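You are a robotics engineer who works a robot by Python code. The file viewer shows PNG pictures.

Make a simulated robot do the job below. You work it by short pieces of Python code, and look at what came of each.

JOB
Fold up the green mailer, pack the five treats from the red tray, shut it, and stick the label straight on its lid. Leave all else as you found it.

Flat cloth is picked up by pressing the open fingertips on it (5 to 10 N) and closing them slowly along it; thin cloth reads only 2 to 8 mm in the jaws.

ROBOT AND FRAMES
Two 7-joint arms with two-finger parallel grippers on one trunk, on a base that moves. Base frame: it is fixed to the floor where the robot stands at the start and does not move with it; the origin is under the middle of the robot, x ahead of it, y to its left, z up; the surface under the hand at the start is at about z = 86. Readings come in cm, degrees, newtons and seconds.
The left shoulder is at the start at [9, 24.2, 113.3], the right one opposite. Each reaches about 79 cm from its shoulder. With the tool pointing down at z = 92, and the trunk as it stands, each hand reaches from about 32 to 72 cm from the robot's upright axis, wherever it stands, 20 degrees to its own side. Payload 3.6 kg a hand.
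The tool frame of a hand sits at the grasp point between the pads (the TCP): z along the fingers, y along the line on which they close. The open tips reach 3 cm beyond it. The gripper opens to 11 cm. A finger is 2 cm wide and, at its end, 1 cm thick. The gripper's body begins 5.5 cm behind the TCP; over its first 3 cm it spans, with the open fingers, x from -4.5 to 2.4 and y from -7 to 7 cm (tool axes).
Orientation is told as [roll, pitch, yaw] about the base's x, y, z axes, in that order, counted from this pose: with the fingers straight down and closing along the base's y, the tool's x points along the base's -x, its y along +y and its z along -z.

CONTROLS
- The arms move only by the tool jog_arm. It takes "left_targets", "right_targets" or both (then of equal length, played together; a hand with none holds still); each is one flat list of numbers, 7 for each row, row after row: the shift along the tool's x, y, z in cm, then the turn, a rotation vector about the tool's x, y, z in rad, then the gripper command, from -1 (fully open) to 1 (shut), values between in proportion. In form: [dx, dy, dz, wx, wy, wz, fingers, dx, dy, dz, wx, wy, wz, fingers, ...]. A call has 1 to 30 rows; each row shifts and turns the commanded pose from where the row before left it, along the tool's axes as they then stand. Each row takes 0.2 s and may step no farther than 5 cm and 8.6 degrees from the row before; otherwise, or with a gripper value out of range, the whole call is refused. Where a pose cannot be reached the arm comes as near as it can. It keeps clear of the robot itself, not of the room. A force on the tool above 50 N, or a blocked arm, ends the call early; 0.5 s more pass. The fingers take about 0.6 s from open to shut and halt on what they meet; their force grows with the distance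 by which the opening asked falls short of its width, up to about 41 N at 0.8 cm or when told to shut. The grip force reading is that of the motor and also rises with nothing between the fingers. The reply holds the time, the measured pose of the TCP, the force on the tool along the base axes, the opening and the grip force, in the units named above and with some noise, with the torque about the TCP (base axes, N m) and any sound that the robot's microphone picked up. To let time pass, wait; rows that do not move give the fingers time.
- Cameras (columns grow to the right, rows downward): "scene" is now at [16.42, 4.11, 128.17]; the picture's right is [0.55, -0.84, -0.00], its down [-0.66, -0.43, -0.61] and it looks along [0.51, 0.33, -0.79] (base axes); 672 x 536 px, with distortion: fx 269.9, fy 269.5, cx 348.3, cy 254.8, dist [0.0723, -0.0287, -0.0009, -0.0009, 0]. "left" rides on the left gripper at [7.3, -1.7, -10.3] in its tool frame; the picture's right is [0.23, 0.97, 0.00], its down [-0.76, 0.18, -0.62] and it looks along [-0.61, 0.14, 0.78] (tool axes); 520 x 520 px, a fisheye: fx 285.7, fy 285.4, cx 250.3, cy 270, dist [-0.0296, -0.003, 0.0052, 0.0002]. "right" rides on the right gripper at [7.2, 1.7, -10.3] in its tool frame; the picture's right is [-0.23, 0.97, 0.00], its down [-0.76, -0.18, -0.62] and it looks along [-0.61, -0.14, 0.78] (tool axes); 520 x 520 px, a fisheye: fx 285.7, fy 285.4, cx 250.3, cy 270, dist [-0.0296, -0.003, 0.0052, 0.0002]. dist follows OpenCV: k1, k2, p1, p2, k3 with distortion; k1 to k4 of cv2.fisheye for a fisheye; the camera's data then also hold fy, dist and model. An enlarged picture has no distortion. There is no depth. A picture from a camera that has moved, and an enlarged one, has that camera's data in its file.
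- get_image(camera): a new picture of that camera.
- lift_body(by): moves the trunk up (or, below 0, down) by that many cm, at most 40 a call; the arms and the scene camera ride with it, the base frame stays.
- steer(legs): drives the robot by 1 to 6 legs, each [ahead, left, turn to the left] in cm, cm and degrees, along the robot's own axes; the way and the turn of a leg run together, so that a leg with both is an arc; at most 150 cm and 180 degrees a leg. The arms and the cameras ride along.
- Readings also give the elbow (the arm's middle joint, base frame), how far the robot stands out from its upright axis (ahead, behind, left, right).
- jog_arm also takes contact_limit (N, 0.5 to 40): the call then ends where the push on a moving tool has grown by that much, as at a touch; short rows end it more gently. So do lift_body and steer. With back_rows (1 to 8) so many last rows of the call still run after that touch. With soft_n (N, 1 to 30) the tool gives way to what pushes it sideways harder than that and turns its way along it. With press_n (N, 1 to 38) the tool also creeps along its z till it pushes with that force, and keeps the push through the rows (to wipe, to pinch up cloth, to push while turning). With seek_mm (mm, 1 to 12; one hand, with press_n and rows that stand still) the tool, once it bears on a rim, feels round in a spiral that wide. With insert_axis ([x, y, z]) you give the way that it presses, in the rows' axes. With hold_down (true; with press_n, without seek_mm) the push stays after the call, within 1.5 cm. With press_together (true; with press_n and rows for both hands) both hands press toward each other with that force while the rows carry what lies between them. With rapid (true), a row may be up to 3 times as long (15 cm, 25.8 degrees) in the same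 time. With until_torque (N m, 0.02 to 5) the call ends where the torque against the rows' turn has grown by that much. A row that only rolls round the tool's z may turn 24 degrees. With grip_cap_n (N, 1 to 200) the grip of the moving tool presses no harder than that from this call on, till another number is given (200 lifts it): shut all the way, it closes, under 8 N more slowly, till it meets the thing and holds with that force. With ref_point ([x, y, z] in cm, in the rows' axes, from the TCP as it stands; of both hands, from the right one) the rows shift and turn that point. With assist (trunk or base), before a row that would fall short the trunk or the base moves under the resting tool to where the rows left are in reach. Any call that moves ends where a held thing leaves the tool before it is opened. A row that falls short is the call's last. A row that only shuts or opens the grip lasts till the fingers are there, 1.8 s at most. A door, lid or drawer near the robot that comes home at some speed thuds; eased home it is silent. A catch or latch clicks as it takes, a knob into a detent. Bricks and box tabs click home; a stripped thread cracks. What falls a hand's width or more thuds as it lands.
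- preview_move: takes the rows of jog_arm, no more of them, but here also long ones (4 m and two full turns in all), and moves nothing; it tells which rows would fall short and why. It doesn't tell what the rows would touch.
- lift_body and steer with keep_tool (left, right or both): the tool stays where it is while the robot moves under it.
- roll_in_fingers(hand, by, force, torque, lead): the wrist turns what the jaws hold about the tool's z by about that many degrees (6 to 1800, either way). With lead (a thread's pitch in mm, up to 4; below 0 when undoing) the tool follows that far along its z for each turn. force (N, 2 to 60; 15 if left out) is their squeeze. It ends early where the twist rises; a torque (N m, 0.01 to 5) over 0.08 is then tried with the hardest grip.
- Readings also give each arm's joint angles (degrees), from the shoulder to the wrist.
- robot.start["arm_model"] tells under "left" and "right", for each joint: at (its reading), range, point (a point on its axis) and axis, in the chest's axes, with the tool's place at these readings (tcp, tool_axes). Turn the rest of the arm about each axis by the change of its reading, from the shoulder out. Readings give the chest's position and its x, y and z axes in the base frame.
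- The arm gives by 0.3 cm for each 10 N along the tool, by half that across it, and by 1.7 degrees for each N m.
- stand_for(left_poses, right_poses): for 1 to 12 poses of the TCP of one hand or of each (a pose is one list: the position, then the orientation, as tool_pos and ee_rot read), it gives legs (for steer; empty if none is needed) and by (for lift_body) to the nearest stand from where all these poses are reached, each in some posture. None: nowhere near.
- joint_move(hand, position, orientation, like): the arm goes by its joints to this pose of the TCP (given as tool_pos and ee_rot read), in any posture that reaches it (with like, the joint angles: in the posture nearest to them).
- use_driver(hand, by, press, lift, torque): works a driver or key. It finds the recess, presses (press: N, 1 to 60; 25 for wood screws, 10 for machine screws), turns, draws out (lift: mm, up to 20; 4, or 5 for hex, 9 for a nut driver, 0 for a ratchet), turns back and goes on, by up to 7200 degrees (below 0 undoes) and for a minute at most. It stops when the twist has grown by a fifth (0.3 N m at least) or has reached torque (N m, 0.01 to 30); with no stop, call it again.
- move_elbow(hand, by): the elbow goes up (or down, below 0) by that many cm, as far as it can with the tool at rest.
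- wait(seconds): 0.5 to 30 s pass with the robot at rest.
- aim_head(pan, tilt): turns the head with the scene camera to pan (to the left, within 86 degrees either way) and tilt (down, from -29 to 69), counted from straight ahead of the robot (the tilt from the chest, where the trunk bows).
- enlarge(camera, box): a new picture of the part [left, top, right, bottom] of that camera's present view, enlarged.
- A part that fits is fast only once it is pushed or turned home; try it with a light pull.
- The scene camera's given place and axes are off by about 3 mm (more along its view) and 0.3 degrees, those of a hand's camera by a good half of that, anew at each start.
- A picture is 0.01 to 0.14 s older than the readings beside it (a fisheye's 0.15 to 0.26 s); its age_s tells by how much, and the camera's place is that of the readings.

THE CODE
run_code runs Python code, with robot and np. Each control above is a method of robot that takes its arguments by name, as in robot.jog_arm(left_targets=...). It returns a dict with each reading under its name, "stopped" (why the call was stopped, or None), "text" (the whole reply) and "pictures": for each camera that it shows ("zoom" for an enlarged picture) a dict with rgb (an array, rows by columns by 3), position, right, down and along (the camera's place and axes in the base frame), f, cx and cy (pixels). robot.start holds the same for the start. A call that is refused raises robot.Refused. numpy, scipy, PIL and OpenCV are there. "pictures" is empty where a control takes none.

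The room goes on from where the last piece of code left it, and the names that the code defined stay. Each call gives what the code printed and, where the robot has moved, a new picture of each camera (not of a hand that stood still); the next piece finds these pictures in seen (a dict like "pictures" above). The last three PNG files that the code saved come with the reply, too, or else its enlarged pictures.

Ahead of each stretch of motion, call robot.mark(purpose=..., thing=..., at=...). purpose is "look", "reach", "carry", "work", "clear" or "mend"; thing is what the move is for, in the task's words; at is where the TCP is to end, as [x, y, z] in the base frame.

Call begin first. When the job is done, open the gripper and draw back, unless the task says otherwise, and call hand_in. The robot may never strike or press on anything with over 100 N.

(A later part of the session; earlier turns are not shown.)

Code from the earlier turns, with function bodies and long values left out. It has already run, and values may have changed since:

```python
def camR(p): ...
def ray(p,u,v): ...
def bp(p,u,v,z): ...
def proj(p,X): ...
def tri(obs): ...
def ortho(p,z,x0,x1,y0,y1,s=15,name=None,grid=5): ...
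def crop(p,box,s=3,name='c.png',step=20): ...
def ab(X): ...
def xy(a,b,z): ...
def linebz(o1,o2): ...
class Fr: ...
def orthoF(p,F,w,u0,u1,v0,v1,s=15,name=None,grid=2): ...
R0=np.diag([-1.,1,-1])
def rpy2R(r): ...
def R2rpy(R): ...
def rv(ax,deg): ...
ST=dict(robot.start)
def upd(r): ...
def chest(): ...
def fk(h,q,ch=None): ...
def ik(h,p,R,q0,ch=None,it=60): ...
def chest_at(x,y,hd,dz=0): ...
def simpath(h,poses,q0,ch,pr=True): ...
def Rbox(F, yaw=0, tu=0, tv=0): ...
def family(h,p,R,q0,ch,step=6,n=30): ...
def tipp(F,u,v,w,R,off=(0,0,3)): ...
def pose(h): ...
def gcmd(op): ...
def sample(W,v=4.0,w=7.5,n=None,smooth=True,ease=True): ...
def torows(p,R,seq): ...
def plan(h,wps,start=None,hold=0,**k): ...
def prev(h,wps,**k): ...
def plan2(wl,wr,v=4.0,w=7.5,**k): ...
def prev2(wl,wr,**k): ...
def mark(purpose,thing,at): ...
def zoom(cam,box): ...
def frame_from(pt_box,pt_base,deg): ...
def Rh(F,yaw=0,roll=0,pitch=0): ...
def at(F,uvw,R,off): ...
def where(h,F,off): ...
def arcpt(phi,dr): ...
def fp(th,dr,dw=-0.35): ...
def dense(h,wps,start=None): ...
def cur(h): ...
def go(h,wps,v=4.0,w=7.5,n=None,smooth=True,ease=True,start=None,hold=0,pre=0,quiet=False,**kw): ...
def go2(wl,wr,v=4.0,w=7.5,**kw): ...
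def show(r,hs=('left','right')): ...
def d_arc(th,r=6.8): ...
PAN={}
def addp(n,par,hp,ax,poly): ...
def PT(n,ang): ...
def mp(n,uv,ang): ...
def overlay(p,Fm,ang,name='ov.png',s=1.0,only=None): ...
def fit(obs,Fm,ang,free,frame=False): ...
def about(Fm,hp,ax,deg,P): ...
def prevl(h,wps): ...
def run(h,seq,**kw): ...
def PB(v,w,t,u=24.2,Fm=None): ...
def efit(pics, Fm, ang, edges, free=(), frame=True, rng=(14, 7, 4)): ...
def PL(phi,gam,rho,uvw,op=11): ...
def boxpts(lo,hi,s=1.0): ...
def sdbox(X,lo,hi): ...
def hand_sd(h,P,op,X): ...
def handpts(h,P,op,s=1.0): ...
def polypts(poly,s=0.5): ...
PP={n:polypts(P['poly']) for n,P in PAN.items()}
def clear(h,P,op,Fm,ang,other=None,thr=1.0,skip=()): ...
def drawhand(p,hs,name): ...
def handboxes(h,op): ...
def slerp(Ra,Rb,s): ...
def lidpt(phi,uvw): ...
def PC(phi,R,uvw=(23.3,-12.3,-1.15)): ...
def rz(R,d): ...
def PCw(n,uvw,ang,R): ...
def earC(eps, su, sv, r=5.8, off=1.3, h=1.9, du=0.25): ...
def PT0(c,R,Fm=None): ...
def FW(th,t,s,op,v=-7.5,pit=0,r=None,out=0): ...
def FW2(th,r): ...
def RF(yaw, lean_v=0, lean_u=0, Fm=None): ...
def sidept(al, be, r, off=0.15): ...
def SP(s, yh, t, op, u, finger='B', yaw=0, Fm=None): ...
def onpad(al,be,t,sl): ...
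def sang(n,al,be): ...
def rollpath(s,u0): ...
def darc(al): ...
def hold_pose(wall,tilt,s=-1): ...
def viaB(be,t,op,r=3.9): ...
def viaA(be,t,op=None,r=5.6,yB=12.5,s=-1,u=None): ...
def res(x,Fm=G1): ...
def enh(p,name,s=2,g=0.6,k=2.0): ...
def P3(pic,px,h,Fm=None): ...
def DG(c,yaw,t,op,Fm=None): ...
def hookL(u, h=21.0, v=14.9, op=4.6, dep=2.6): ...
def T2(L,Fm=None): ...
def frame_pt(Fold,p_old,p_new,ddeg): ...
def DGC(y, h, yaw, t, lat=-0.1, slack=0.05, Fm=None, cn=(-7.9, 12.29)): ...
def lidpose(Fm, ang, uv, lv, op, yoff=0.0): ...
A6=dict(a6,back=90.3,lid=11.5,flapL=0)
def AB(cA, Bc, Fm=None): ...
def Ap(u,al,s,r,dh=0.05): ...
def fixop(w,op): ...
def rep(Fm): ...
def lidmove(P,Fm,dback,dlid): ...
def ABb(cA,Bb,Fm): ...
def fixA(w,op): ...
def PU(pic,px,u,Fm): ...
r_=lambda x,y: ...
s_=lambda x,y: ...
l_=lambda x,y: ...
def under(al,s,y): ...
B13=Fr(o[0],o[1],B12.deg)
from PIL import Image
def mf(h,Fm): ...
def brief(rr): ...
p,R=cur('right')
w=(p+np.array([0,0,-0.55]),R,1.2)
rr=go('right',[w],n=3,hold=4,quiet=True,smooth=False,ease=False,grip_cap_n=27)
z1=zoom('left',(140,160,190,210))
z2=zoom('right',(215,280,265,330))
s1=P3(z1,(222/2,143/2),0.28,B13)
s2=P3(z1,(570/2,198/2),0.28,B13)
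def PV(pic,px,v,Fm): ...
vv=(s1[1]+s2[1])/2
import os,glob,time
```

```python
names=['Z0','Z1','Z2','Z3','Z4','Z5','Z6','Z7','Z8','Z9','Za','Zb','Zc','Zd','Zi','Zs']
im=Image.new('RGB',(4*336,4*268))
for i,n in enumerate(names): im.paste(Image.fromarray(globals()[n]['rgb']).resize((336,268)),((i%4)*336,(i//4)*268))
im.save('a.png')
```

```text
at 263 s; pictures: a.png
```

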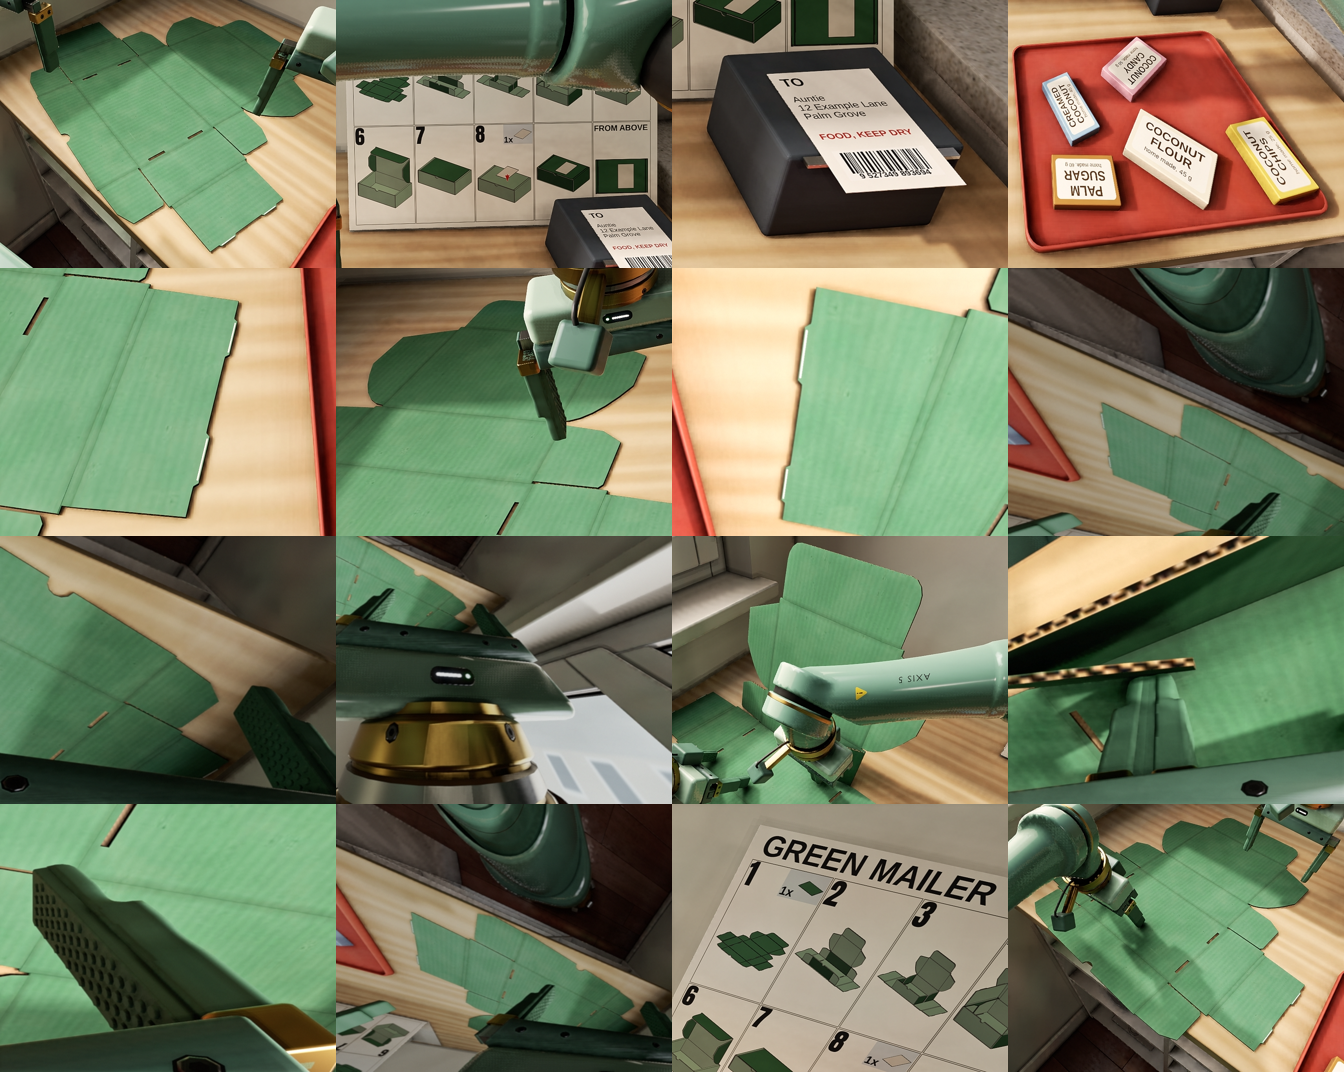

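```python
zs=zoom('scene',(170,70,420,310)); enh(zs,'a.png',2,0.75,1.3)
pl=robot.get_image(camera='left')['pictures']['left']; pr=robot.get_image(camera='right')['pictures']['right']
print(A6); print(zs['rgb'].shape)
```

```text
{'back': 90.3, 'lid': 11.5, 'flapR': 5, 'bearR': 90, 'front': 83, 'fearR': 90, 'outR': 82, 'briR': 52, 'innR': 53, 'flapL': 0}
(538, 672, 3)
at 263 s; pictures: a.png
```

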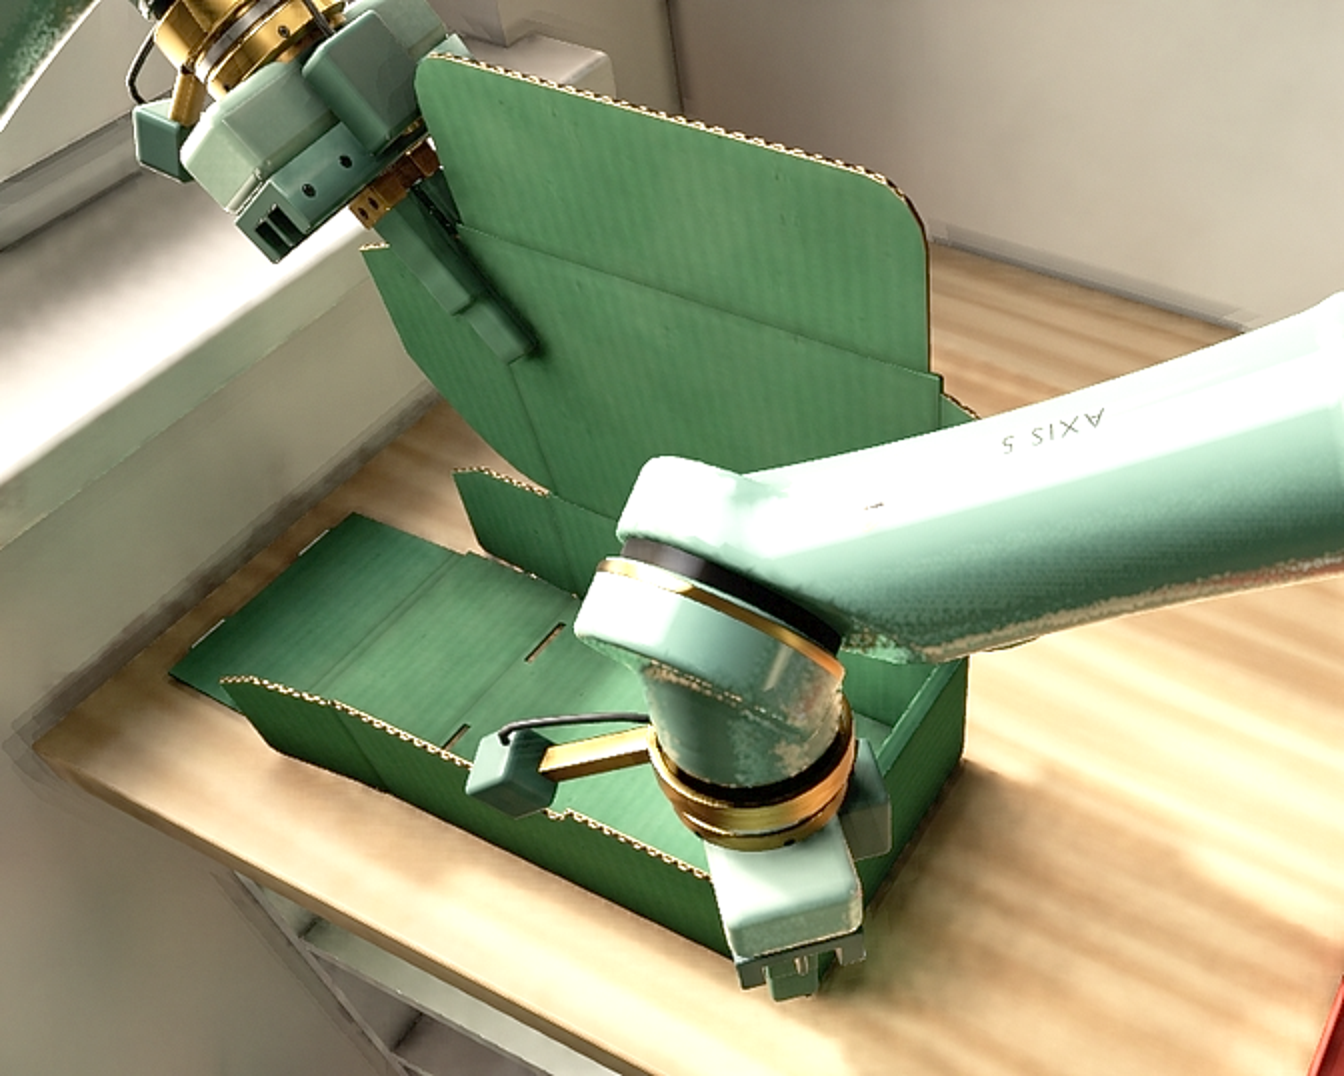

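```python
h2=lambda x,y:(x/2,y/2)
A7={'back':90,'lid':0,'flapR':5,'bearR':90,'front':90,'fearR':90,'outR':90,'briR':62,'innR':118,'flapL':0}
obs=[(zs,'base',(5.8,11.5),h2(562,624)),(zs,'base',(2.6,11.5),h2(527,660)),(zs,'base',(-2.6,11.5),h2(465,725)),
(zs,'innL',(7.3,28.2),h2(355,513)),(zs,'innL',(-7.3,28.2),h2(169,675)),(zs,'front',(-15.6,11.95),h2(330,701)),
(zs,'lid',(31,11.2),h2(458,226)),(zs,'lid',(31,-11.2),h2(942,376)),(zs,'back',(15.7,11.95),h2(553,494)),(zs,'outR',(8,-12.3),h2(963,757))]
G,a=fit(obs,B13,A7,['back','lid','front'],True)
print('right TCP',G.inv(pose('right')[0]),'left',G.inv(pose('left')[0]))
print('A',where('right',G,(-1,ST['right_opening']/2,3)),'B',where('right',G,(0,-ST['right_opening']/2,3)))
overlay(zs,G,a,'a.png',2)
```

```text
fit {'back': np.float64(89.4), 'lid': np.float64(5.7), 'front': np.float64(87.7)} [47.27 24.43 86.1 ] -13.07 res [0.18 0.21 0.19 0.17 0.06 0.03 0.19 0.11 0.24 0.28]
right TCP [ -7.73 -11.43   5.49] left [ 6.62 11.25 20.36]
A [ -6.45 -11.56   2.48] B [ -8.35 -12.04   2.5 ]
at 263 s; pictures: a.png
```

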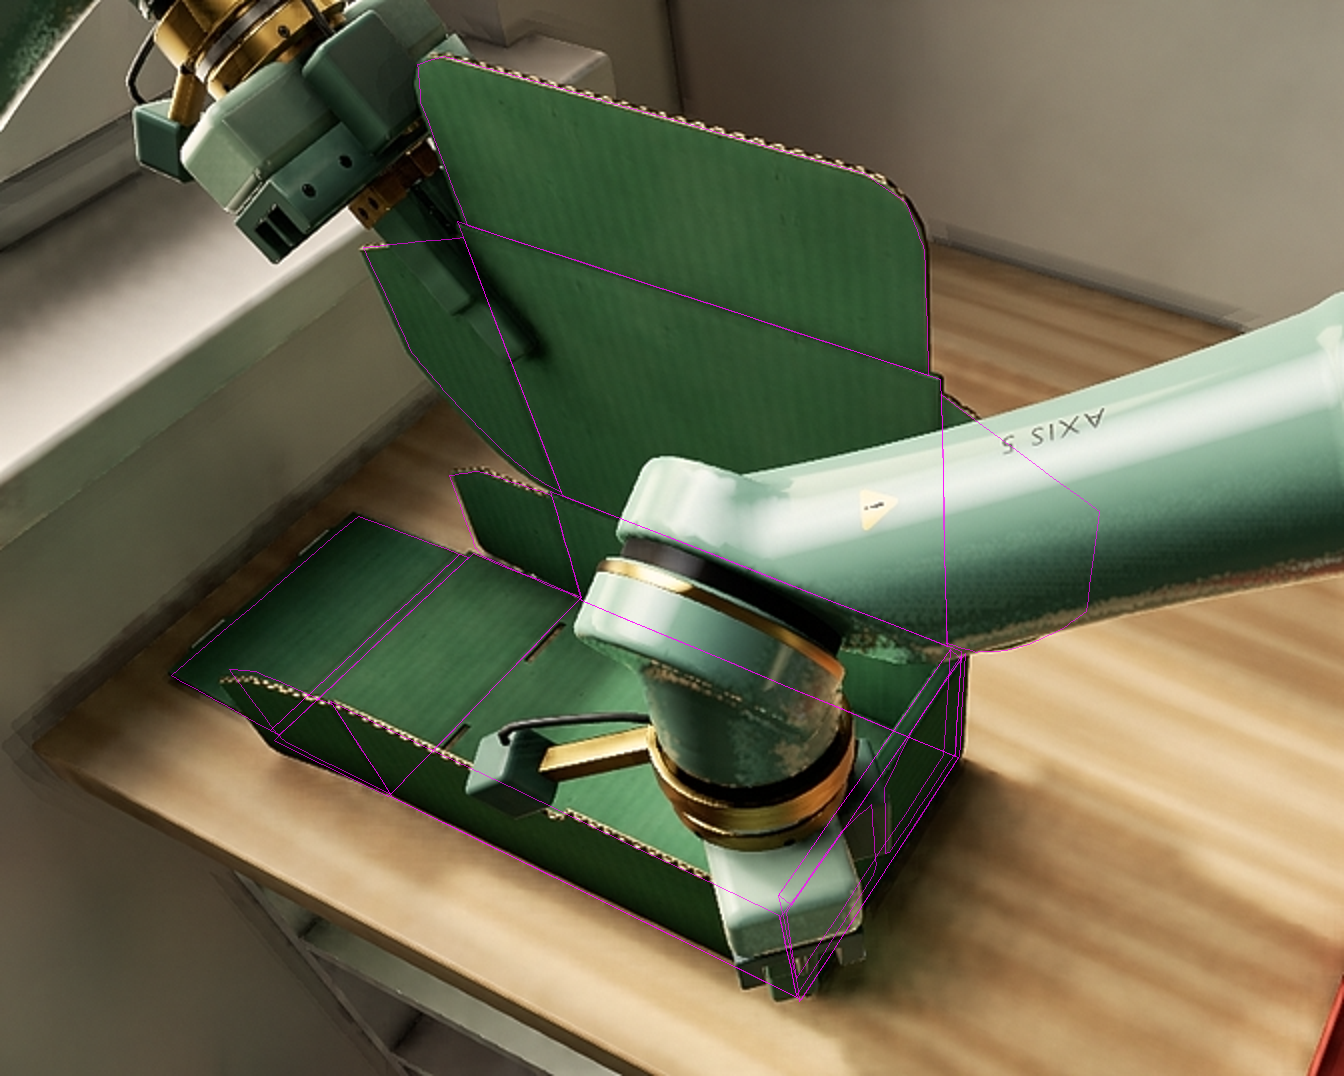

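```python
B14=Fr(*(G(np.array([-0.25,-0.1,0]))[:2]),G.deg); A7=a
Pr_=pose('right'); XR=handpts('right',Pr_,1.7)
XP={n:B14(mp(n,PP[n],A7)) for n in PAN}
def mind(P,op=0.0):
    o={}
    for n in ('lid','tuck','back','front','flapR','flapL'):
        o[n]=min(v.min() for v in hand_sd('left',P,op,XP[n]).values())
    o['R']=min(v.min() for v in hand_sd('left',P,op,XR).values())
    return o
res=[]
for u in (1,2,3,4,5):
  for lv in (30,40,50,60):
    for lu in (0,10,20,30):
      for yw in (-45,-30,-15,0,15,30):
        R=RF(yw,-lv,lu,B14); P=(at(B14,(u,-11.6,8.5),R,(0,-0.8,2.9)),R); o=mind(P)
        res.append((min(min(o['lid'],o['tuck'],o['back'])+0.8,o['R']),u,lv,lu,yw,{k:round(v,1) for k,v in o.items()}))
res.sort(key=lambda x:-x[0])
for r_ in res[:14]: print(r_)
print(B14.R.T@RF(0,-50,0,B14))
```

```text
(np.float64(1.370851195556322), 3, 60, 10, 15, {'lid': np.float64(0.6), 'tuck': np.float64(2.0), 'back': np.float64(2.4), 'front': np.float64(6.6), 'flapR': np.float64(3.8), 'flapL': np.float64(1.5), 'R': np.float64(1.5)})
(np.float64(1.329192506457092), 2, 60, 10, 30, {'lid': np.float64(1.4), 'tuck': np.float64(2.9), 'back': np.float64(3.8), 'front': np.float64(4.2), 'flapR': np.float64(4.9), 'flapL': np.float64(2.6), 'R': np.float64(1.3)})
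(np.float64(1.2635273127858133), 3, 60, 10, 30, {'lid': np.float64(0.5), 'tuck': np.float64(2.1), 'back': np.float64(2.9), 'front': np.float64(5.2), 'flapR': np.float64(3.9), 'flapL': np.float64(1.7), 'R': np.float64(1.5)})
(np.float64(1.096320496038929), 3, 60, 20, 30, {'lid': np.float64(1.3), 'tuck': np.float64(3.7), 'back': np.float64(3.1), 'front': np.float64(4.8), 'flapR': np.float64(3.9), 'flapL': np.float64(3.4), 'R': np.float64(1.1)})
(np.float64(0.9544663393544198), 4, 60, 20, 15, {'lid': np.float64(0.6), 'tuck': np.float64(2.9), 'back': np.float64(2.4), 'front': np.float64(4.7), 'flapR': np.float64(2.9), 'flapL': np.float64(2.3), 'R': np.float64(1.0)})
(np.float64(0.9381607006593758), 4, 60, 30, 30, {'lid': np.float64(1.2), 'tuck': np.float64(4.5), 'back': np.float64(2.6), 'front': np.float64(4.8), 'flapR': np.float64(2.9), 'flapL': np.float64(4.1), 'R': np.float64(0.9)})
(np.float64(0.9346123973837374), 5, 60, 30, 30, {'lid': np.float64(0.3), 'tuck': np.float64(3.8), 'back': np.float64(1.9), 'front': np.float64(4.9), 'flapR': np.float64(1.9), 'flapL': np.float64(3.1), 'R': np.float64(0.9)})
(np.float64(0.9293281771238272), 2, 60, 10, 15, {'lid': np.float64(1.5), 'tuck': np.float64(2.8), 'back': np.float64(3.2), 'front': np.float64(5.8), 'flapR': np.float64(4.8), 'flapL': np.float64(2.4), 'R': np.float64(0.9)})
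(np.float64(0.8938810246941093), 4, 60, 20, 30, {'lid': np.float64(0.3), 'tuck': np.float64(3.0), 'back': np.float64(2.3), 'front': np.float64(5.8), 'flapR': np.float64(2.9), 'flapL': np.float64(2.5), 'R': np.float64(0.9)})
(np.float64(0.7853554078618548), 2, 60, 0, 15, {'lid': np.float64(-0.0), 'tuck': np.float64(1.2), 'back': np.float64(2.7), 'front': np.float64(5.8), 'flapR': np.float64(4.4), 'flapL': np.float64(0.8), 'R': np.float64(1.7)})
(np.float64(0.76307814795826), 1, 60, 0, 15, {'lid': np.float64(1.0), 'tuck': np.float64(2.0), 'back': np.float64(3.7), 'front': np.float64(4.8), 'flapR': np.float64(4.7), 'flapL': np.float64(1.7), 'R': np.float64(0.8)})
(np.float64(0.736372751384966), 3, 50, 10, 15, {'lid': np.float64(0.7), 'tuck': np.float64(1.1), 'back': np.float64(3.9), 'front': np.float64(6.8), 'flapR': np.float64(3.2), 'flapL': np.float64(2.9), 'R': np.float64(0.7)})
(np.float64(0.6814214492856043), 2, 60, 0, 30, {'lid': np.float64(-0.1), 'tuck': np.float64(1.3), 'back': np.float64(3.4), 'front': np.float64(4.2), 'flapR': np.float64(4.6), 'flapL': np.float64(1.0), 'R': np.float64(1.5)})
(np.float64(0.6732347388205031), 1, 60, 0, 30, {'lid': np.float64(0.8), 'tuck': np.float64(2.1), 'back': np.float64(4.2), 'front': np.float64(3.2), 'flapR': np.float64(4.9), 'flapL': np.float64(1.9), 'R': np.float64(0.7)})
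[[-1.    0.   -0.  ]
 [-0.    0.64 -0.77]
 [ 0.   -0.77 -0.64]]
at 263 s; pictures: none, as the robot has not moved
```

```python
p,R=cur('right'); print(p,R2rpy(R))
w=(p+np.array([0,0,0.5])+R@np.array([0,0.17,0]),R,2.35)
mark('work','mailer: right inner wall, try whether the tabs hold',w[0])
rr=go('right',[w],n=3,hold=3,quiet=True,smooth=False,ease=False)
rep(B14); brief(rr)
z1=zoom('left',(140,160,190,210)); z2=zoom('right',(210,280,260,330))
enh(z1,'a.png',2,0.7,1.3); enh(z2,'b.png',2,0.6,2.0);
```

```text
[37.12 15.08 90.91] [ -1.8   0.3 -57.9]
A [ -6.13 -11.24   2.32] B [ -8.52 -12.23   2.42] F right [-1.9 -1.7 -0.2] F left [2.1 1.4 0.6] left [56.35, 33.8, 106.36] [6.2, -37.0, -106.5]
clock: 264.0
left_tool_pos: [56.35, 33.8, 106.36]
left_force: [3.0, 1.7, 0.2]
left_mean force: [2.36, 0.91, 0.59]
left_wrist_torque: [-0.14, -0.05, 0.14]
left_opening: 0.28
left_grip_force: 32.7
right_tool_pos: [37.05, 15.08, 91.47]
right_ee_rot: [-2.1, 0.4, -57.9]
right_force: [-2.2, -1.0, 0.0]
right_mean force: [-2.23, -1.25, -0.19]
right_wrist_torque: [0.15, -0.07, 0.04]
right_opening: 2.39
right_grip_force: 3.0
stops so far: 1, the hardest at 53 N
at 264 s; pictures: scene, right, a.png, b.png
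```

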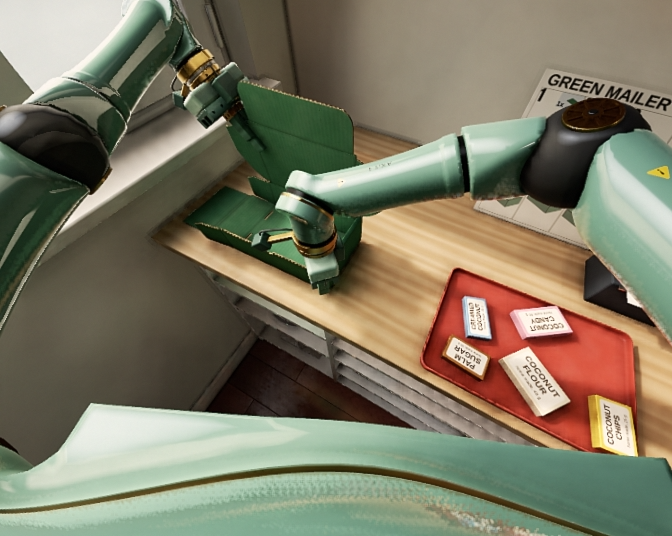

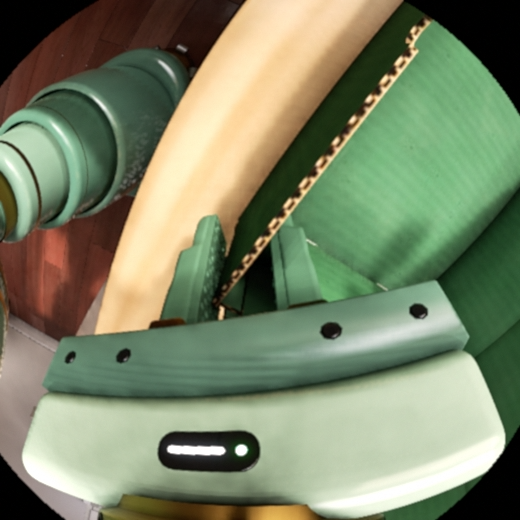

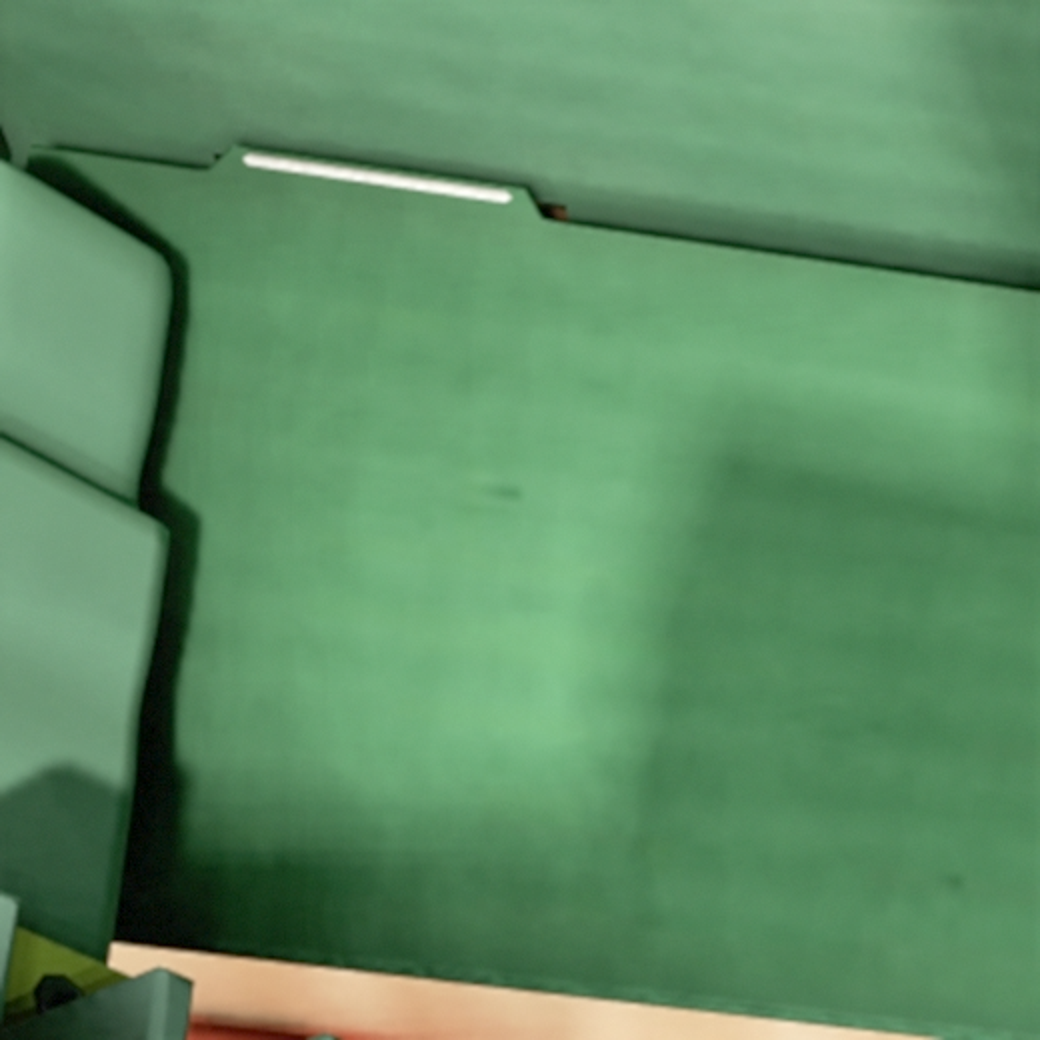

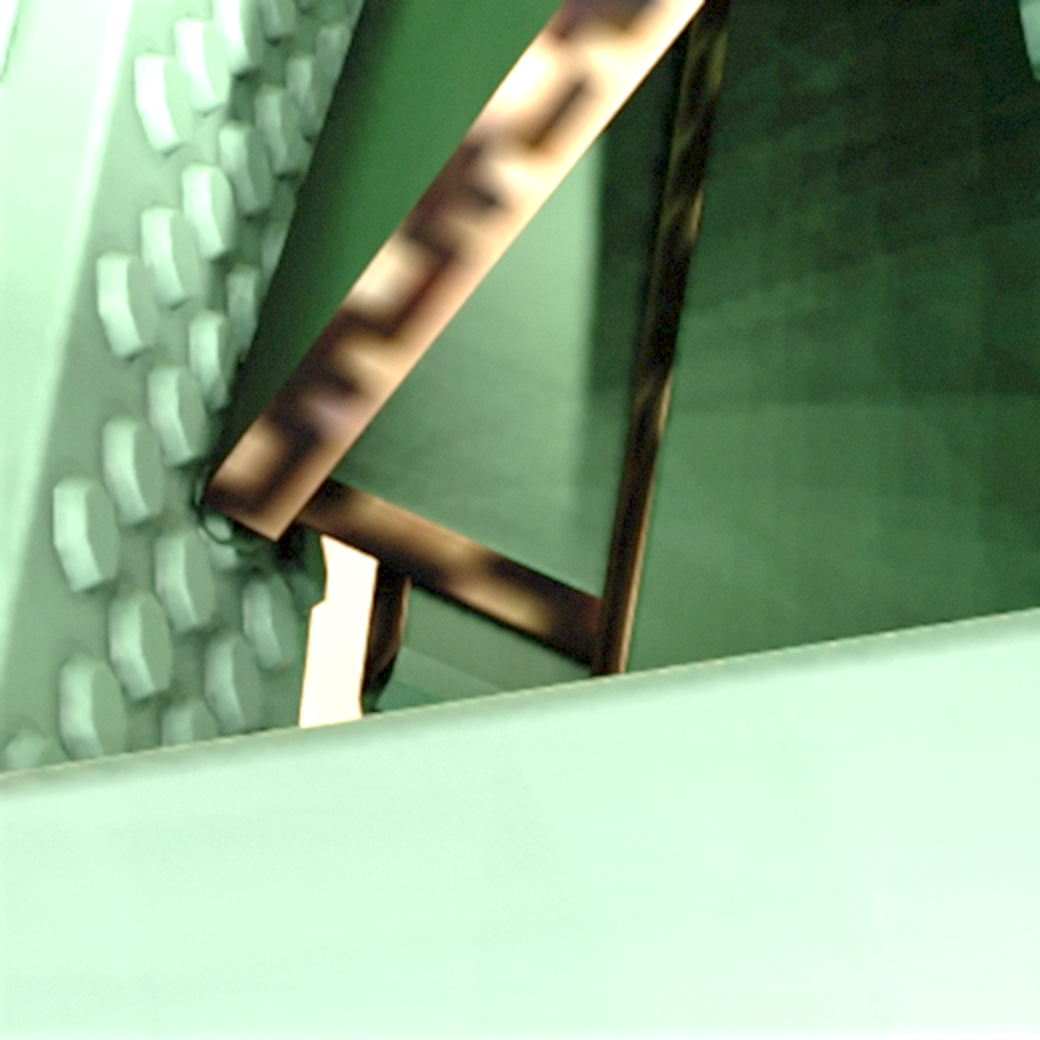

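```python
res=[]
for u in (1,2,3,4):
  for lv in (68,76,84):
    for lu in (0,8,16):
      for yw in (-30,-15,0,15,30,45):
        R=B14.R@rv([0,0,1],lu)@rv([1,0,0],-lv)@rv([0,0,1],yw)@R0
        P=(at(B14,(u,-11.55,8.5),R,(0,1.0,2.4)),R); o=mind(P)
        res.append((round(min(min(o['lid'],o['tuck'],o['back'],o['front'])+1.0,o['R']),2),u,lv,lu,yw,{k:round(float(v),1) for k,v in o.items()}))
res.sort(key=lambda x:-x[0])
for r_ in res[:14]: print(r_)
print(B14.R.T@B14.R@rv([0,0,1],10)@rv([1,0,0],-80)@R0)
print(handboxes('left',0))
```

```text
(np.float64(2.21), 3, 84, 8, 0, {'lid': 1.2, 'tuck': 6.1, 'back': 1.7, 'front': 3.0, 'flapR': 3.5, 'flapL': 2.5, 'R': 2.2})
(np.float64(1.87), 3, 76, 8, 0, {'lid': 1.0, 'tuck': 4.6, 'back': 2.0, 'front': 4.6, 'flapR': 3.5, 'flapL': 2.3, 'R': 1.9})
(np.float64(1.85), 4, 84, 16, 15, {'lid': 0.9, 'tuck': 6.5, 'back': 2.1, 'front': 2.3, 'flapR': 2.1, 'flapL': 4.3, 'R': 2.2})
(np.float64(1.67), 2, 84, 8, 15, {'lid': 1.6, 'tuck': 6.6, 'back': 2.8, 'front': 3.2, 'flapR': 4.1, 'flapL': 3.3, 'R': 1.7})
(np.float64(1.61), 3, 84, 8, 15, {'lid': 0.6, 'tuck': 6.3, 'back': 1.9, 'front': 4.1, 'flapR': 3.1, 'flapL': 2.3, 'R': 2.6})
(np.float64(1.56), 3, 84, 16, 30, {'lid': 0.6, 'tuck': 6.9, 'back': 2.7, 'front': 1.6, 'flapR': 2.8, 'flapL': 5.1, 'R': 2.1})
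(np.float64(1.54), 3, 84, 16, 15, {'lid': 1.8, 'tuck': 6.9, 'back': 3.1, 'front': 1.5, 'flapR': 3.1, 'flapL': 5.3, 'R': 1.5})
(np.float64(1.52), 2, 76, 8, 15, {'lid': 1.4, 'tuck': 4.9, 'back': 3.1, 'front': 4.3, 'flapR': 4.1, 'flapL': 3.0, 'R': 1.5})
(np.float64(1.5), 4, 84, 16, 0, {'lid': 1.4, 'tuck': 6.4, 'back': 2.0, 'front': 2.2, 'flapR': 2.5, 'flapL': 4.6, 'R': 1.5})
(np.float64(1.44), 2, 84, 16, 30, {'lid': 1.5, 'tuck': 7.4, 'back': 3.5, 'front': 0.8, 'flapR': 3.8, 'flapL': 6.1, 'R': 1.4})
(np.float64(1.43), 2, 84, 0, 0, {'lid': 0.4, 'tuck': 5.8, 'back': 1.5, 'front': 3.0, 'flapR': 4.6, 'flapL': 0.5, 'R': 1.7})
(np.float64(1.42), 3, 76, 8, 15, {'lid': 0.4, 'tuck': 4.5, 'back': 2.2, 'front': 5.3, 'flapR': 3.1, 'flapL': 2.1, 'R': 2.2})
(np.float64(1.4), 2, 84, 8, 30, {'lid': 0.4, 'tuck': 6.8, 'back': 2.4, 'front': 3.1, 'flapR': 3.8, 'flapL': 3.0, 'R': 1.9})
(np.float64(1.37), 4, 84, 8, -15, {'lid': 0.4, 'tuck': 6.5, 'back': 1.1, 'front': 1.0, 'flapR': 2.8, 'flapL': 1.8, 'R': 1.7})
[[-0.98 -0.03  0.17]
 [-0.17  0.17 -0.97]
 [ 0.   -0.98 -0.17]]
{'fA': (array([-1. ,  0. ,  0.2]), array([1., 1., 3.])), 'fB': (array([-1. , -1. ,  0.2]), array([ 1., -0.,  3.])), 'sA': (array([-1.05,  0.  , -6.  ]), array([1.05, 1.6 , 0.2 ])), 'sB': (array([-1.05, -1.6 , -6.  ]), array([ 1.05, -0.  ,  0.2 ])), 'body': (array([ -2.4,  -7. , -11.6]), array([ 2.4,  7. , -5.5])), 'motor': (array([ -4.5,  -2.6, -11.2]), array([-2.4,  2.6, -6. ])), 'neck': (array([ -3.6,  -3.6, -16. ]), array([  3.6,   3.6, -11.6])), 'cam': (array([  6.2 ,  -3.55, -12.8 ]), array([ 9.6 , -0.15, -9.4 ])), 'brk': (array([  3.6,  -2. , -15. ]), array([  8.3,   0.2, -12.5]))}
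at 264 s; pictures: none, as the robot has not moved
```

```python
def RL(lv,lu,yw,Fm=None): return (Fm or B14).R@rv([0,0,1],lu)@rv([1,0,0],-lv)@rv([0,0,1],yw)@R0
p0,R0l=cur('left'); print(B14.inv(p0),np.round(B14.R.T@R0l,2))
Rp=RL(82,8,3)
Pp=(at(B14,(3,-11.55,8.5),Rp,(0,1.0,2.4)),Rp)
w1=(p0-R0l[:,2]*6.8,R0l,2.2)
R2_=slerp(R0l,RL(55,10,0),0.35); w2=(B14(np.array([-1.0,14.5,24.5])),R2_,1.0)
R3_=RL(60,10,10); w3=(B14(np.array([0.5,4.0,16.5])),R3_,0.0)
R4_=RL(78,8,3); w4=(at(B14,(2.4,-7.0,10.6),R4_,(0,1,2.4)),R4_,0.0)
w5=(Pp[0]+np.array([0,0,0.9]),Rp,0.0)
WL=[w1,w2,w3,w4,w5]
qs=simpath('left',[w[:2] for w in WL]+[Pp],ST['left_joint angles'],chest())
Wd=dense('left',WL,None); seq=sample(Wd,v=2.0,w=6,n=None,smooth=True,ease=False)
for i,s in enumerate(seq):
    c=clear('left',s[:2],s[2],B14,A7,other=('right',Pr_,1.7),thr=1.2)
    if i%2==0 or c: print(i,np.round(B14.inv(s[0]),1),c)
```

```text
[ 6.78 10.83 19.95] [[ 0.05  1.    0.04]
 [ 0.8  -0.01 -0.6 ]
 [-0.6   0.06 -0.8 ]]
left err 1.0 max 1.0 [  96.   12.    9.   12.   93. -156.  -50.] elbow [ 22.  43. 124.] wrist [ 45.  60. 127.]
left err 8.1 max 8.1 [  98.   19.  -68.    3.  163. -163.  -14.] elbow [ 21.  44. 124.] wrist [ 42.  64. 124.]
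left err 5.8 max 14.6 [  83.   12.  -36.    3.  159. -154.   54.] elbow [ 23.  41. 117.] wrist [ 45.  58. 110.]
left err 5.0 max 5.8 [  73.    4.  -29.    3.  160. -146.   36.] elbow [ 23.  37. 112.] wrist [46. 50. 99.]
left err 5.1 max 5.1 [  70.   -0.  -27.    3.  158. -140.   31.] elbow [ 24.  35. 110.] wrist [47. 45. 96.]
left err 4.8 max 4.9 [  69.   -0.  -26.    3.  155. -138.   29.] elbow [ 23.  35. 110.] wrist [46. 45. 96.]
0 [ 6.8 12.4 22.2] ['fA/lid 0.4', 'fB/lid 0.2', 'sA/lid 0.5', 'sB/lid 0.4', 'fA/tuck 1.1', 'fB/tuck 1.0', 'sA/tuck 1.1', 'sB/tuck 1.0', 'fA/flapL 0.3', 'fB/flapL 0.2', 'sA/flapL 0.4', 'sB/flapL 0.2']
1 [ 6.7 13.7 24.1] ['fA/lid 0.7', 'fB/lid 0.5', 'fA/tuck 1.2', 'fB/tuck 1.1', 'fA/flapL 0.7', 'fB/flapL 0.5']
2 [ 6.6 14.7 25.2] ['fA/flapL 1.1', 'fB/flapL 1.1']
3 [ 6.3 15.1 25.4] ['fA/flapL 1.1']
4 [ 5.3 15.2 25.3] ['fA/flapL 0.8']
6 [ 1.9 14.9 25. ] []
8 [-0.8 14.5 24.6] []
10 [-1.1 14.3 24.1] []
12 [-1.1 13.4 23.2] []
14 [-0.9 11.9 22. ] []
16 [-0.6 10.1 20.6] []
18 [-0.2  8.  19.1] []
20 [ 0.2  5.7 17.6] []
22 [ 0.6  3.3 16.1] []
24 [ 1.2  0.  14.3] []
26 [ 2.  -3.8 12.5] []
28 [ 2.5 -7.4 11.2] ['motor/lid 1.1']
29 [ 2.7 -9.3 10.7] ['motor/lid 0.9', 'fA/briR 1.0', 'fA/innR 1.0']
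at 264 s; pictures: none, as the robot has not moved
```

```python
am=robot.start['arm_model']
for h in ('left','right'):
    m=am[h]; print(h,{k:v for k,v in m.items() if k!='joints'} if isinstance(m,dict) else None)
    for j in (m['joints'] if isinstance(m,dict) and 'joints' in m else []): print('  ',j)
print(ST['left_joint angles'],ST['right_joint angles'],robot.start['left_joint angles'],robot.start['right_joint angles'],robot.start['chest position'],robot.start['chest axes'])
P,R,pts,ax=fk('left',np.array(ST['left_joint angles']),chest()); print(np.round([ab(p) for p in pts],1),ab(P))
P,R,pts,ax=fk('right',np.array(ST['right_joint angles']),chest()); print(np.round([ab(p) for p in pts],1),ab(P))
```

```text
left {'at': [92.53, 78.41, -56.42, 126.63, 161.08, -144.01, 107.37], 'range': [[-66.0, 170.0], [-23.0, 147.0], [-147.0, 147.0], [2.0, 144.0], [-164.0, 164.0], [-164.0, 164.0], [-172.0, 172.0]], 'point': [[1.93, 17.35, 0.02], [1.93, 24.15, 0.02], [3.81, 33.32, 0.11], [10.5, 54.23, 2.02], [17.09, 49.6, 7.38], [27.17, 35.53, 16.53], [28.25, 35.53, 11.13]], 'axis': [[0.0, -1.0, -0.0002], [-0.0447, -0.0002, 0.999], [-0.2007, -0.9796, -0.0091], [0.5785, -0.1109, -0.8081], [-0.5148, 0.7188, -0.4672], [-0.909, 0.2577, 0.3275], [-0.1969, 0.0003, 0.9804]], 'slides': [False, False, False, False, False, False, False], 'tcp': [30.91, 35.52, -2.1], 'tool_axes': [[-0.9804, -0.0011, -0.1969], [-0.0011, 1.0, -0.0005], [0.1969, -0.0003, -0.9804]]}
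right {'at': [117.44, 14.62, -93.74, 94.28, -109.18, 108.46, -135.72], 'range': [[-66.0, 170.0], [-23.0, 147.0], [-147.0, 147.0], [2.0, 144.0], [-164.0, 164.0], [-164.0, 164.0], [-172.0, 172.0]], 'point': [[1.93, -17.39, 0.01], [1.93, -24.19, 0.01], [9.97, -26.55, 4.19], [29.46, -29.25, 14.11], [33.75, -20.73, 15.65], [37.45, -1.5, 16.14], [38.53, -1.5, 10.75]], 'axis': [[0.0, -1.0, -0.0002], [0.4613, 0.0002, -0.8872], [0.8585, -0.2524, 0.4463], [-0.4457, 0.063, 0.893], [0.1887, 0.9817, 0.025], [-0.4945, 0.62, -0.6092], [0.1966, 0.0002, -0.9805]], 'slides': [False, False, False, False, False, False, False], 'tcp': [41.18, -1.5, -2.49], 'tool_axes': [[-0.9805, 0.0001, -0.1966], [0.0, 1.0, 0.0002], [0.1966, 0.0002, -0.9805]]}
[87.4, 22.2, -54.4, 31.1, 143.4, -131.4, -55.4] [97.0, -5.7, -112.1, 84.7, -108.3, 80.8, -45.8] [92.5, 78.4, -56.4, 126.6, 161.1, -144.0, 107.4] [117.4, 14.6, -93.7, 94.3, -109.2, 108.5, -135.7] [7.11, 0.02, 113.58] [[0.9805, 0.0, -0.1965], [0.0, 1.0, -0.0002], [0.1965, 0.0002, 0.9805]]
[[ -1.   18.4 122.2]
 [ -3.7  24.6 122.2]
 [  2.8  31.2 120.8]
 [ 19.9  45.  119. ]
 [ 27.9  50.4 118.8]
 [ 46.2  56.8 121.6]
 [ 46.6  53.5 117.3]] [ 47.53  45.34 106.53]
[[ 12.5 -13.6 122.2]
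 [ 15.2 -19.9 122.2]
 [ 23.4 -15.4 122.2]
 [ 41.3  -2.6 121.3]
 [ 40.6   6.5 117.9]
 [ 33.6  23.2 110.6]
 [ 33.4  23.1 105.1]] [32.97 22.89 91.59]
at 264 s; pictures: none, as the robot has not moved
```

```python
R1_=B14.R@rv([0,1,0],-16)@rv([1,0,0],6)@B14.R.T@R0l
wa=(p0-R0l[:,2]*1.0,slerp(R0l,R1_,0.2),3.6)
w1=(p0-R0l[:,2]*6.6+B14.R@np.array([-0.6,0,0]),R1_,3.6)
R2_=slerp(R1_,RL(50,20,0),0.4); w2=(B14(np.array([-0.8,14.0,24.5])),R2_,1.5)
R3_=RL(62,14,8); w3=(B14(np.array([0.8,3.5,16.5])),R3_,0.0)
R4_=RL(78,10,3); w4=(at(B14,(2.2,-7.0,10.6),R4_,(0,1,2.4)),R4_,0.0)
Rp=RL(82,9,3); Pp=(at(B14,(2.9,-11.55,8.5),Rp,(0,1.0,2.4)),Rp)
w5=(Pp[0]+np.array([0,0,0.9]),Rp,0.0)
WL=[wa,w1,w2,w3,w4,w5]
qs=simpath('left',[w[:2] for w in WL]+[Pp],ST['left_joint angles'],chest())
Wd=dense('left',WL,None); seq=sample(Wd,v=2.5,w=7,n=None,smooth=True,ease=False)
for i,s in enumerate(seq):
    c=clear('left',s[:2],s[2],B14,A7,other=('right',Pr_,1.7),thr=1.2)
    if i%2==0 or c: print(i,np.round(B14.inv(s[0]),1),c)
seq=prev('left',WL,v=2.5,w=7.5)
```

```text
left err 0.0 max 0.0 [  86.   24.  -54.   36.  142. -130.  -55.] elbow [ 19.  46. 119.] wrist [ 46.  57. 122.]
left err 0.0 max 0.0 [  85.   34.  -49.   51.  136. -121.  -61.] elbow [ 15.  49. 119.] wrist [ 41.  59. 127.]
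left err 0.0 max 0.0 [  84.   48.  -60.   68.  152. -117.  -13.] elbow [  9.  53. 118.] wrist [ 36.  60. 125.]
left err 0.0 max 0.0 [ 74.  47. -73.  74. 163. -88.  38.] elbow [  9.  52. 114.] wrist [ 37.  54. 112.]
left err 0.0 max 0.0 [ 57.  34. -58.  70. 163. -89.  27.] elbow [ 11.  47. 106.] wrist [ 39.  48. 102.]
left err 0.0 max 0.0 [ 54.  29. -58.  69. 162. -86.  24.] elbow [ 12.  45. 104.] wrist [40. 43. 99.]
left err 0.0 max 0.0 [ 54.  28. -58.  67. 162. -87.  23.] elbow [ 12.  45. 104.] wrist [40. 43. 99.]
0 [ 6.7 11.5 20.9] ['motor/tuck 0.6']
2 [ 5.9 14.7 25.2] []
4 [ 4.7 14.9 25.2] ['fA/flapL 1.0']
5 [ 3.5 14.7 25.1] ['fA/flapL 1.0']
6 [ 2.1 14.5 25. ] []
8 [-0.3 14.1 24.7] []
10 [-0.9 13.9 24.3] []
12 [-0.9 13.  23.4] []
14 [-0.6 11.3 22. ] []
16 [-0.2  9.2 20.4] []
18 [ 0.3  6.6 18.6] []
20 [ 0.7  3.9 16.7] []
22 [ 1.2  0.1 14.5] []
24 [ 1.8 -4.7 12.2] []
26 [ 2.6 -9.3 10.7] ['motor/lid 1.2', 'fA/briR 1.0', 'fA/innR 1.0']
left 28 rows: every row is in reach
at 264 s; pictures: scene
```

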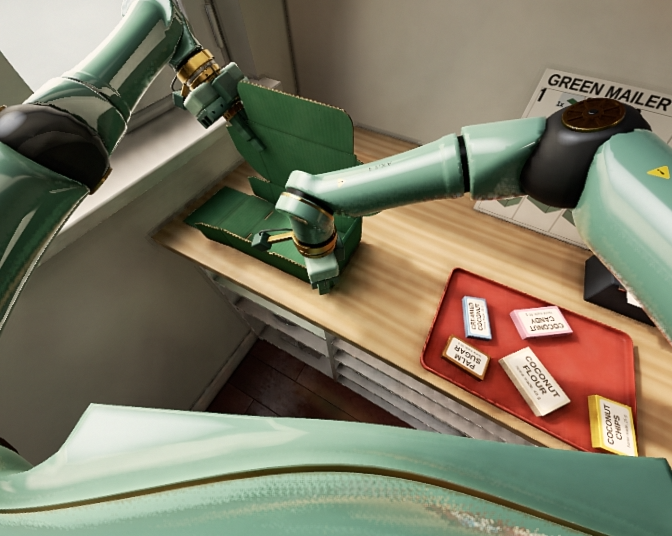

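```python
p,R=cur('right')
w=(np.array([37.17,15.03,91.15]),R,1.25)
mark('work','mailer: right double wall',w[0])
rr=go('right',[w],n=3,hold=3,quiet=True,smooth=False,ease=False,grip_cap_n=19)
rep(B14); print(ST['right_opening'],ST['right_grip_force'],rr['stopped'])
R4_=RL(74,10,3); w4=(at(B14,(2.2,-7.0,10.8),R4_,(0,1,2.4)),R4_,0.0)
Rp=RL(78,9,3); Pp=(at(B14,(2.9,-11.55,8.5),Rp,(0,1.0,2.4)),Rp); w5=(Pp[0]+np.array([0,0,0.9]),Rp,0.0)
mark('reach','mailer: rolled edge of the right wall',w3[0])
rr=go('left',[wa,w1,w2,w3],v=3.0,w=7.5,pre=0,grip_cap_n=200)
print(ab(np.array(ST['left_elbow'])),ST['left_joint angles'],ST['right_opening'],ST['right_grip_force'],ST['right_force'])
zs=zoom('scene',(170,70,420,310)); enh(zs,'a.png',2,0.75,1.3)
```

```text
A [ -5.97 -11.35   2.32] B [ -8.   -11.97   2.34] F right [-2.7 -1.8  3. ] F left [2.1 2.5 0. ] left [56.35, 33.8, 106.34] [6.2, -36.6, -106.4]
1.87 16.7 None
t 270.1 stopped: None
  left [49.02, 27.85, 102.76] [-62.2, 5.8, 5.4] F [0.1, -0.1, 0.2] T [-0.01, -0.01, -0.05] op 0.0 gf 31.4 
     q [66.1, 43.9, -57.3, 73.4, 155.5, -94.0, 44.5] elb [  9.  51. 111.]
  * stops so far 1, the hardest at 53 N
   rows 22 miss [0.45 0.24 0.16] 1.5 deg
[  8.7   51.34 110.99] [66.1, 43.9, -57.3, 73.4, 155.5, -94.0, 44.5] 1.74 15.9 [0.3, -1.1, 3.2]
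at 270 s; pictures: scene, right, left, a.png
```

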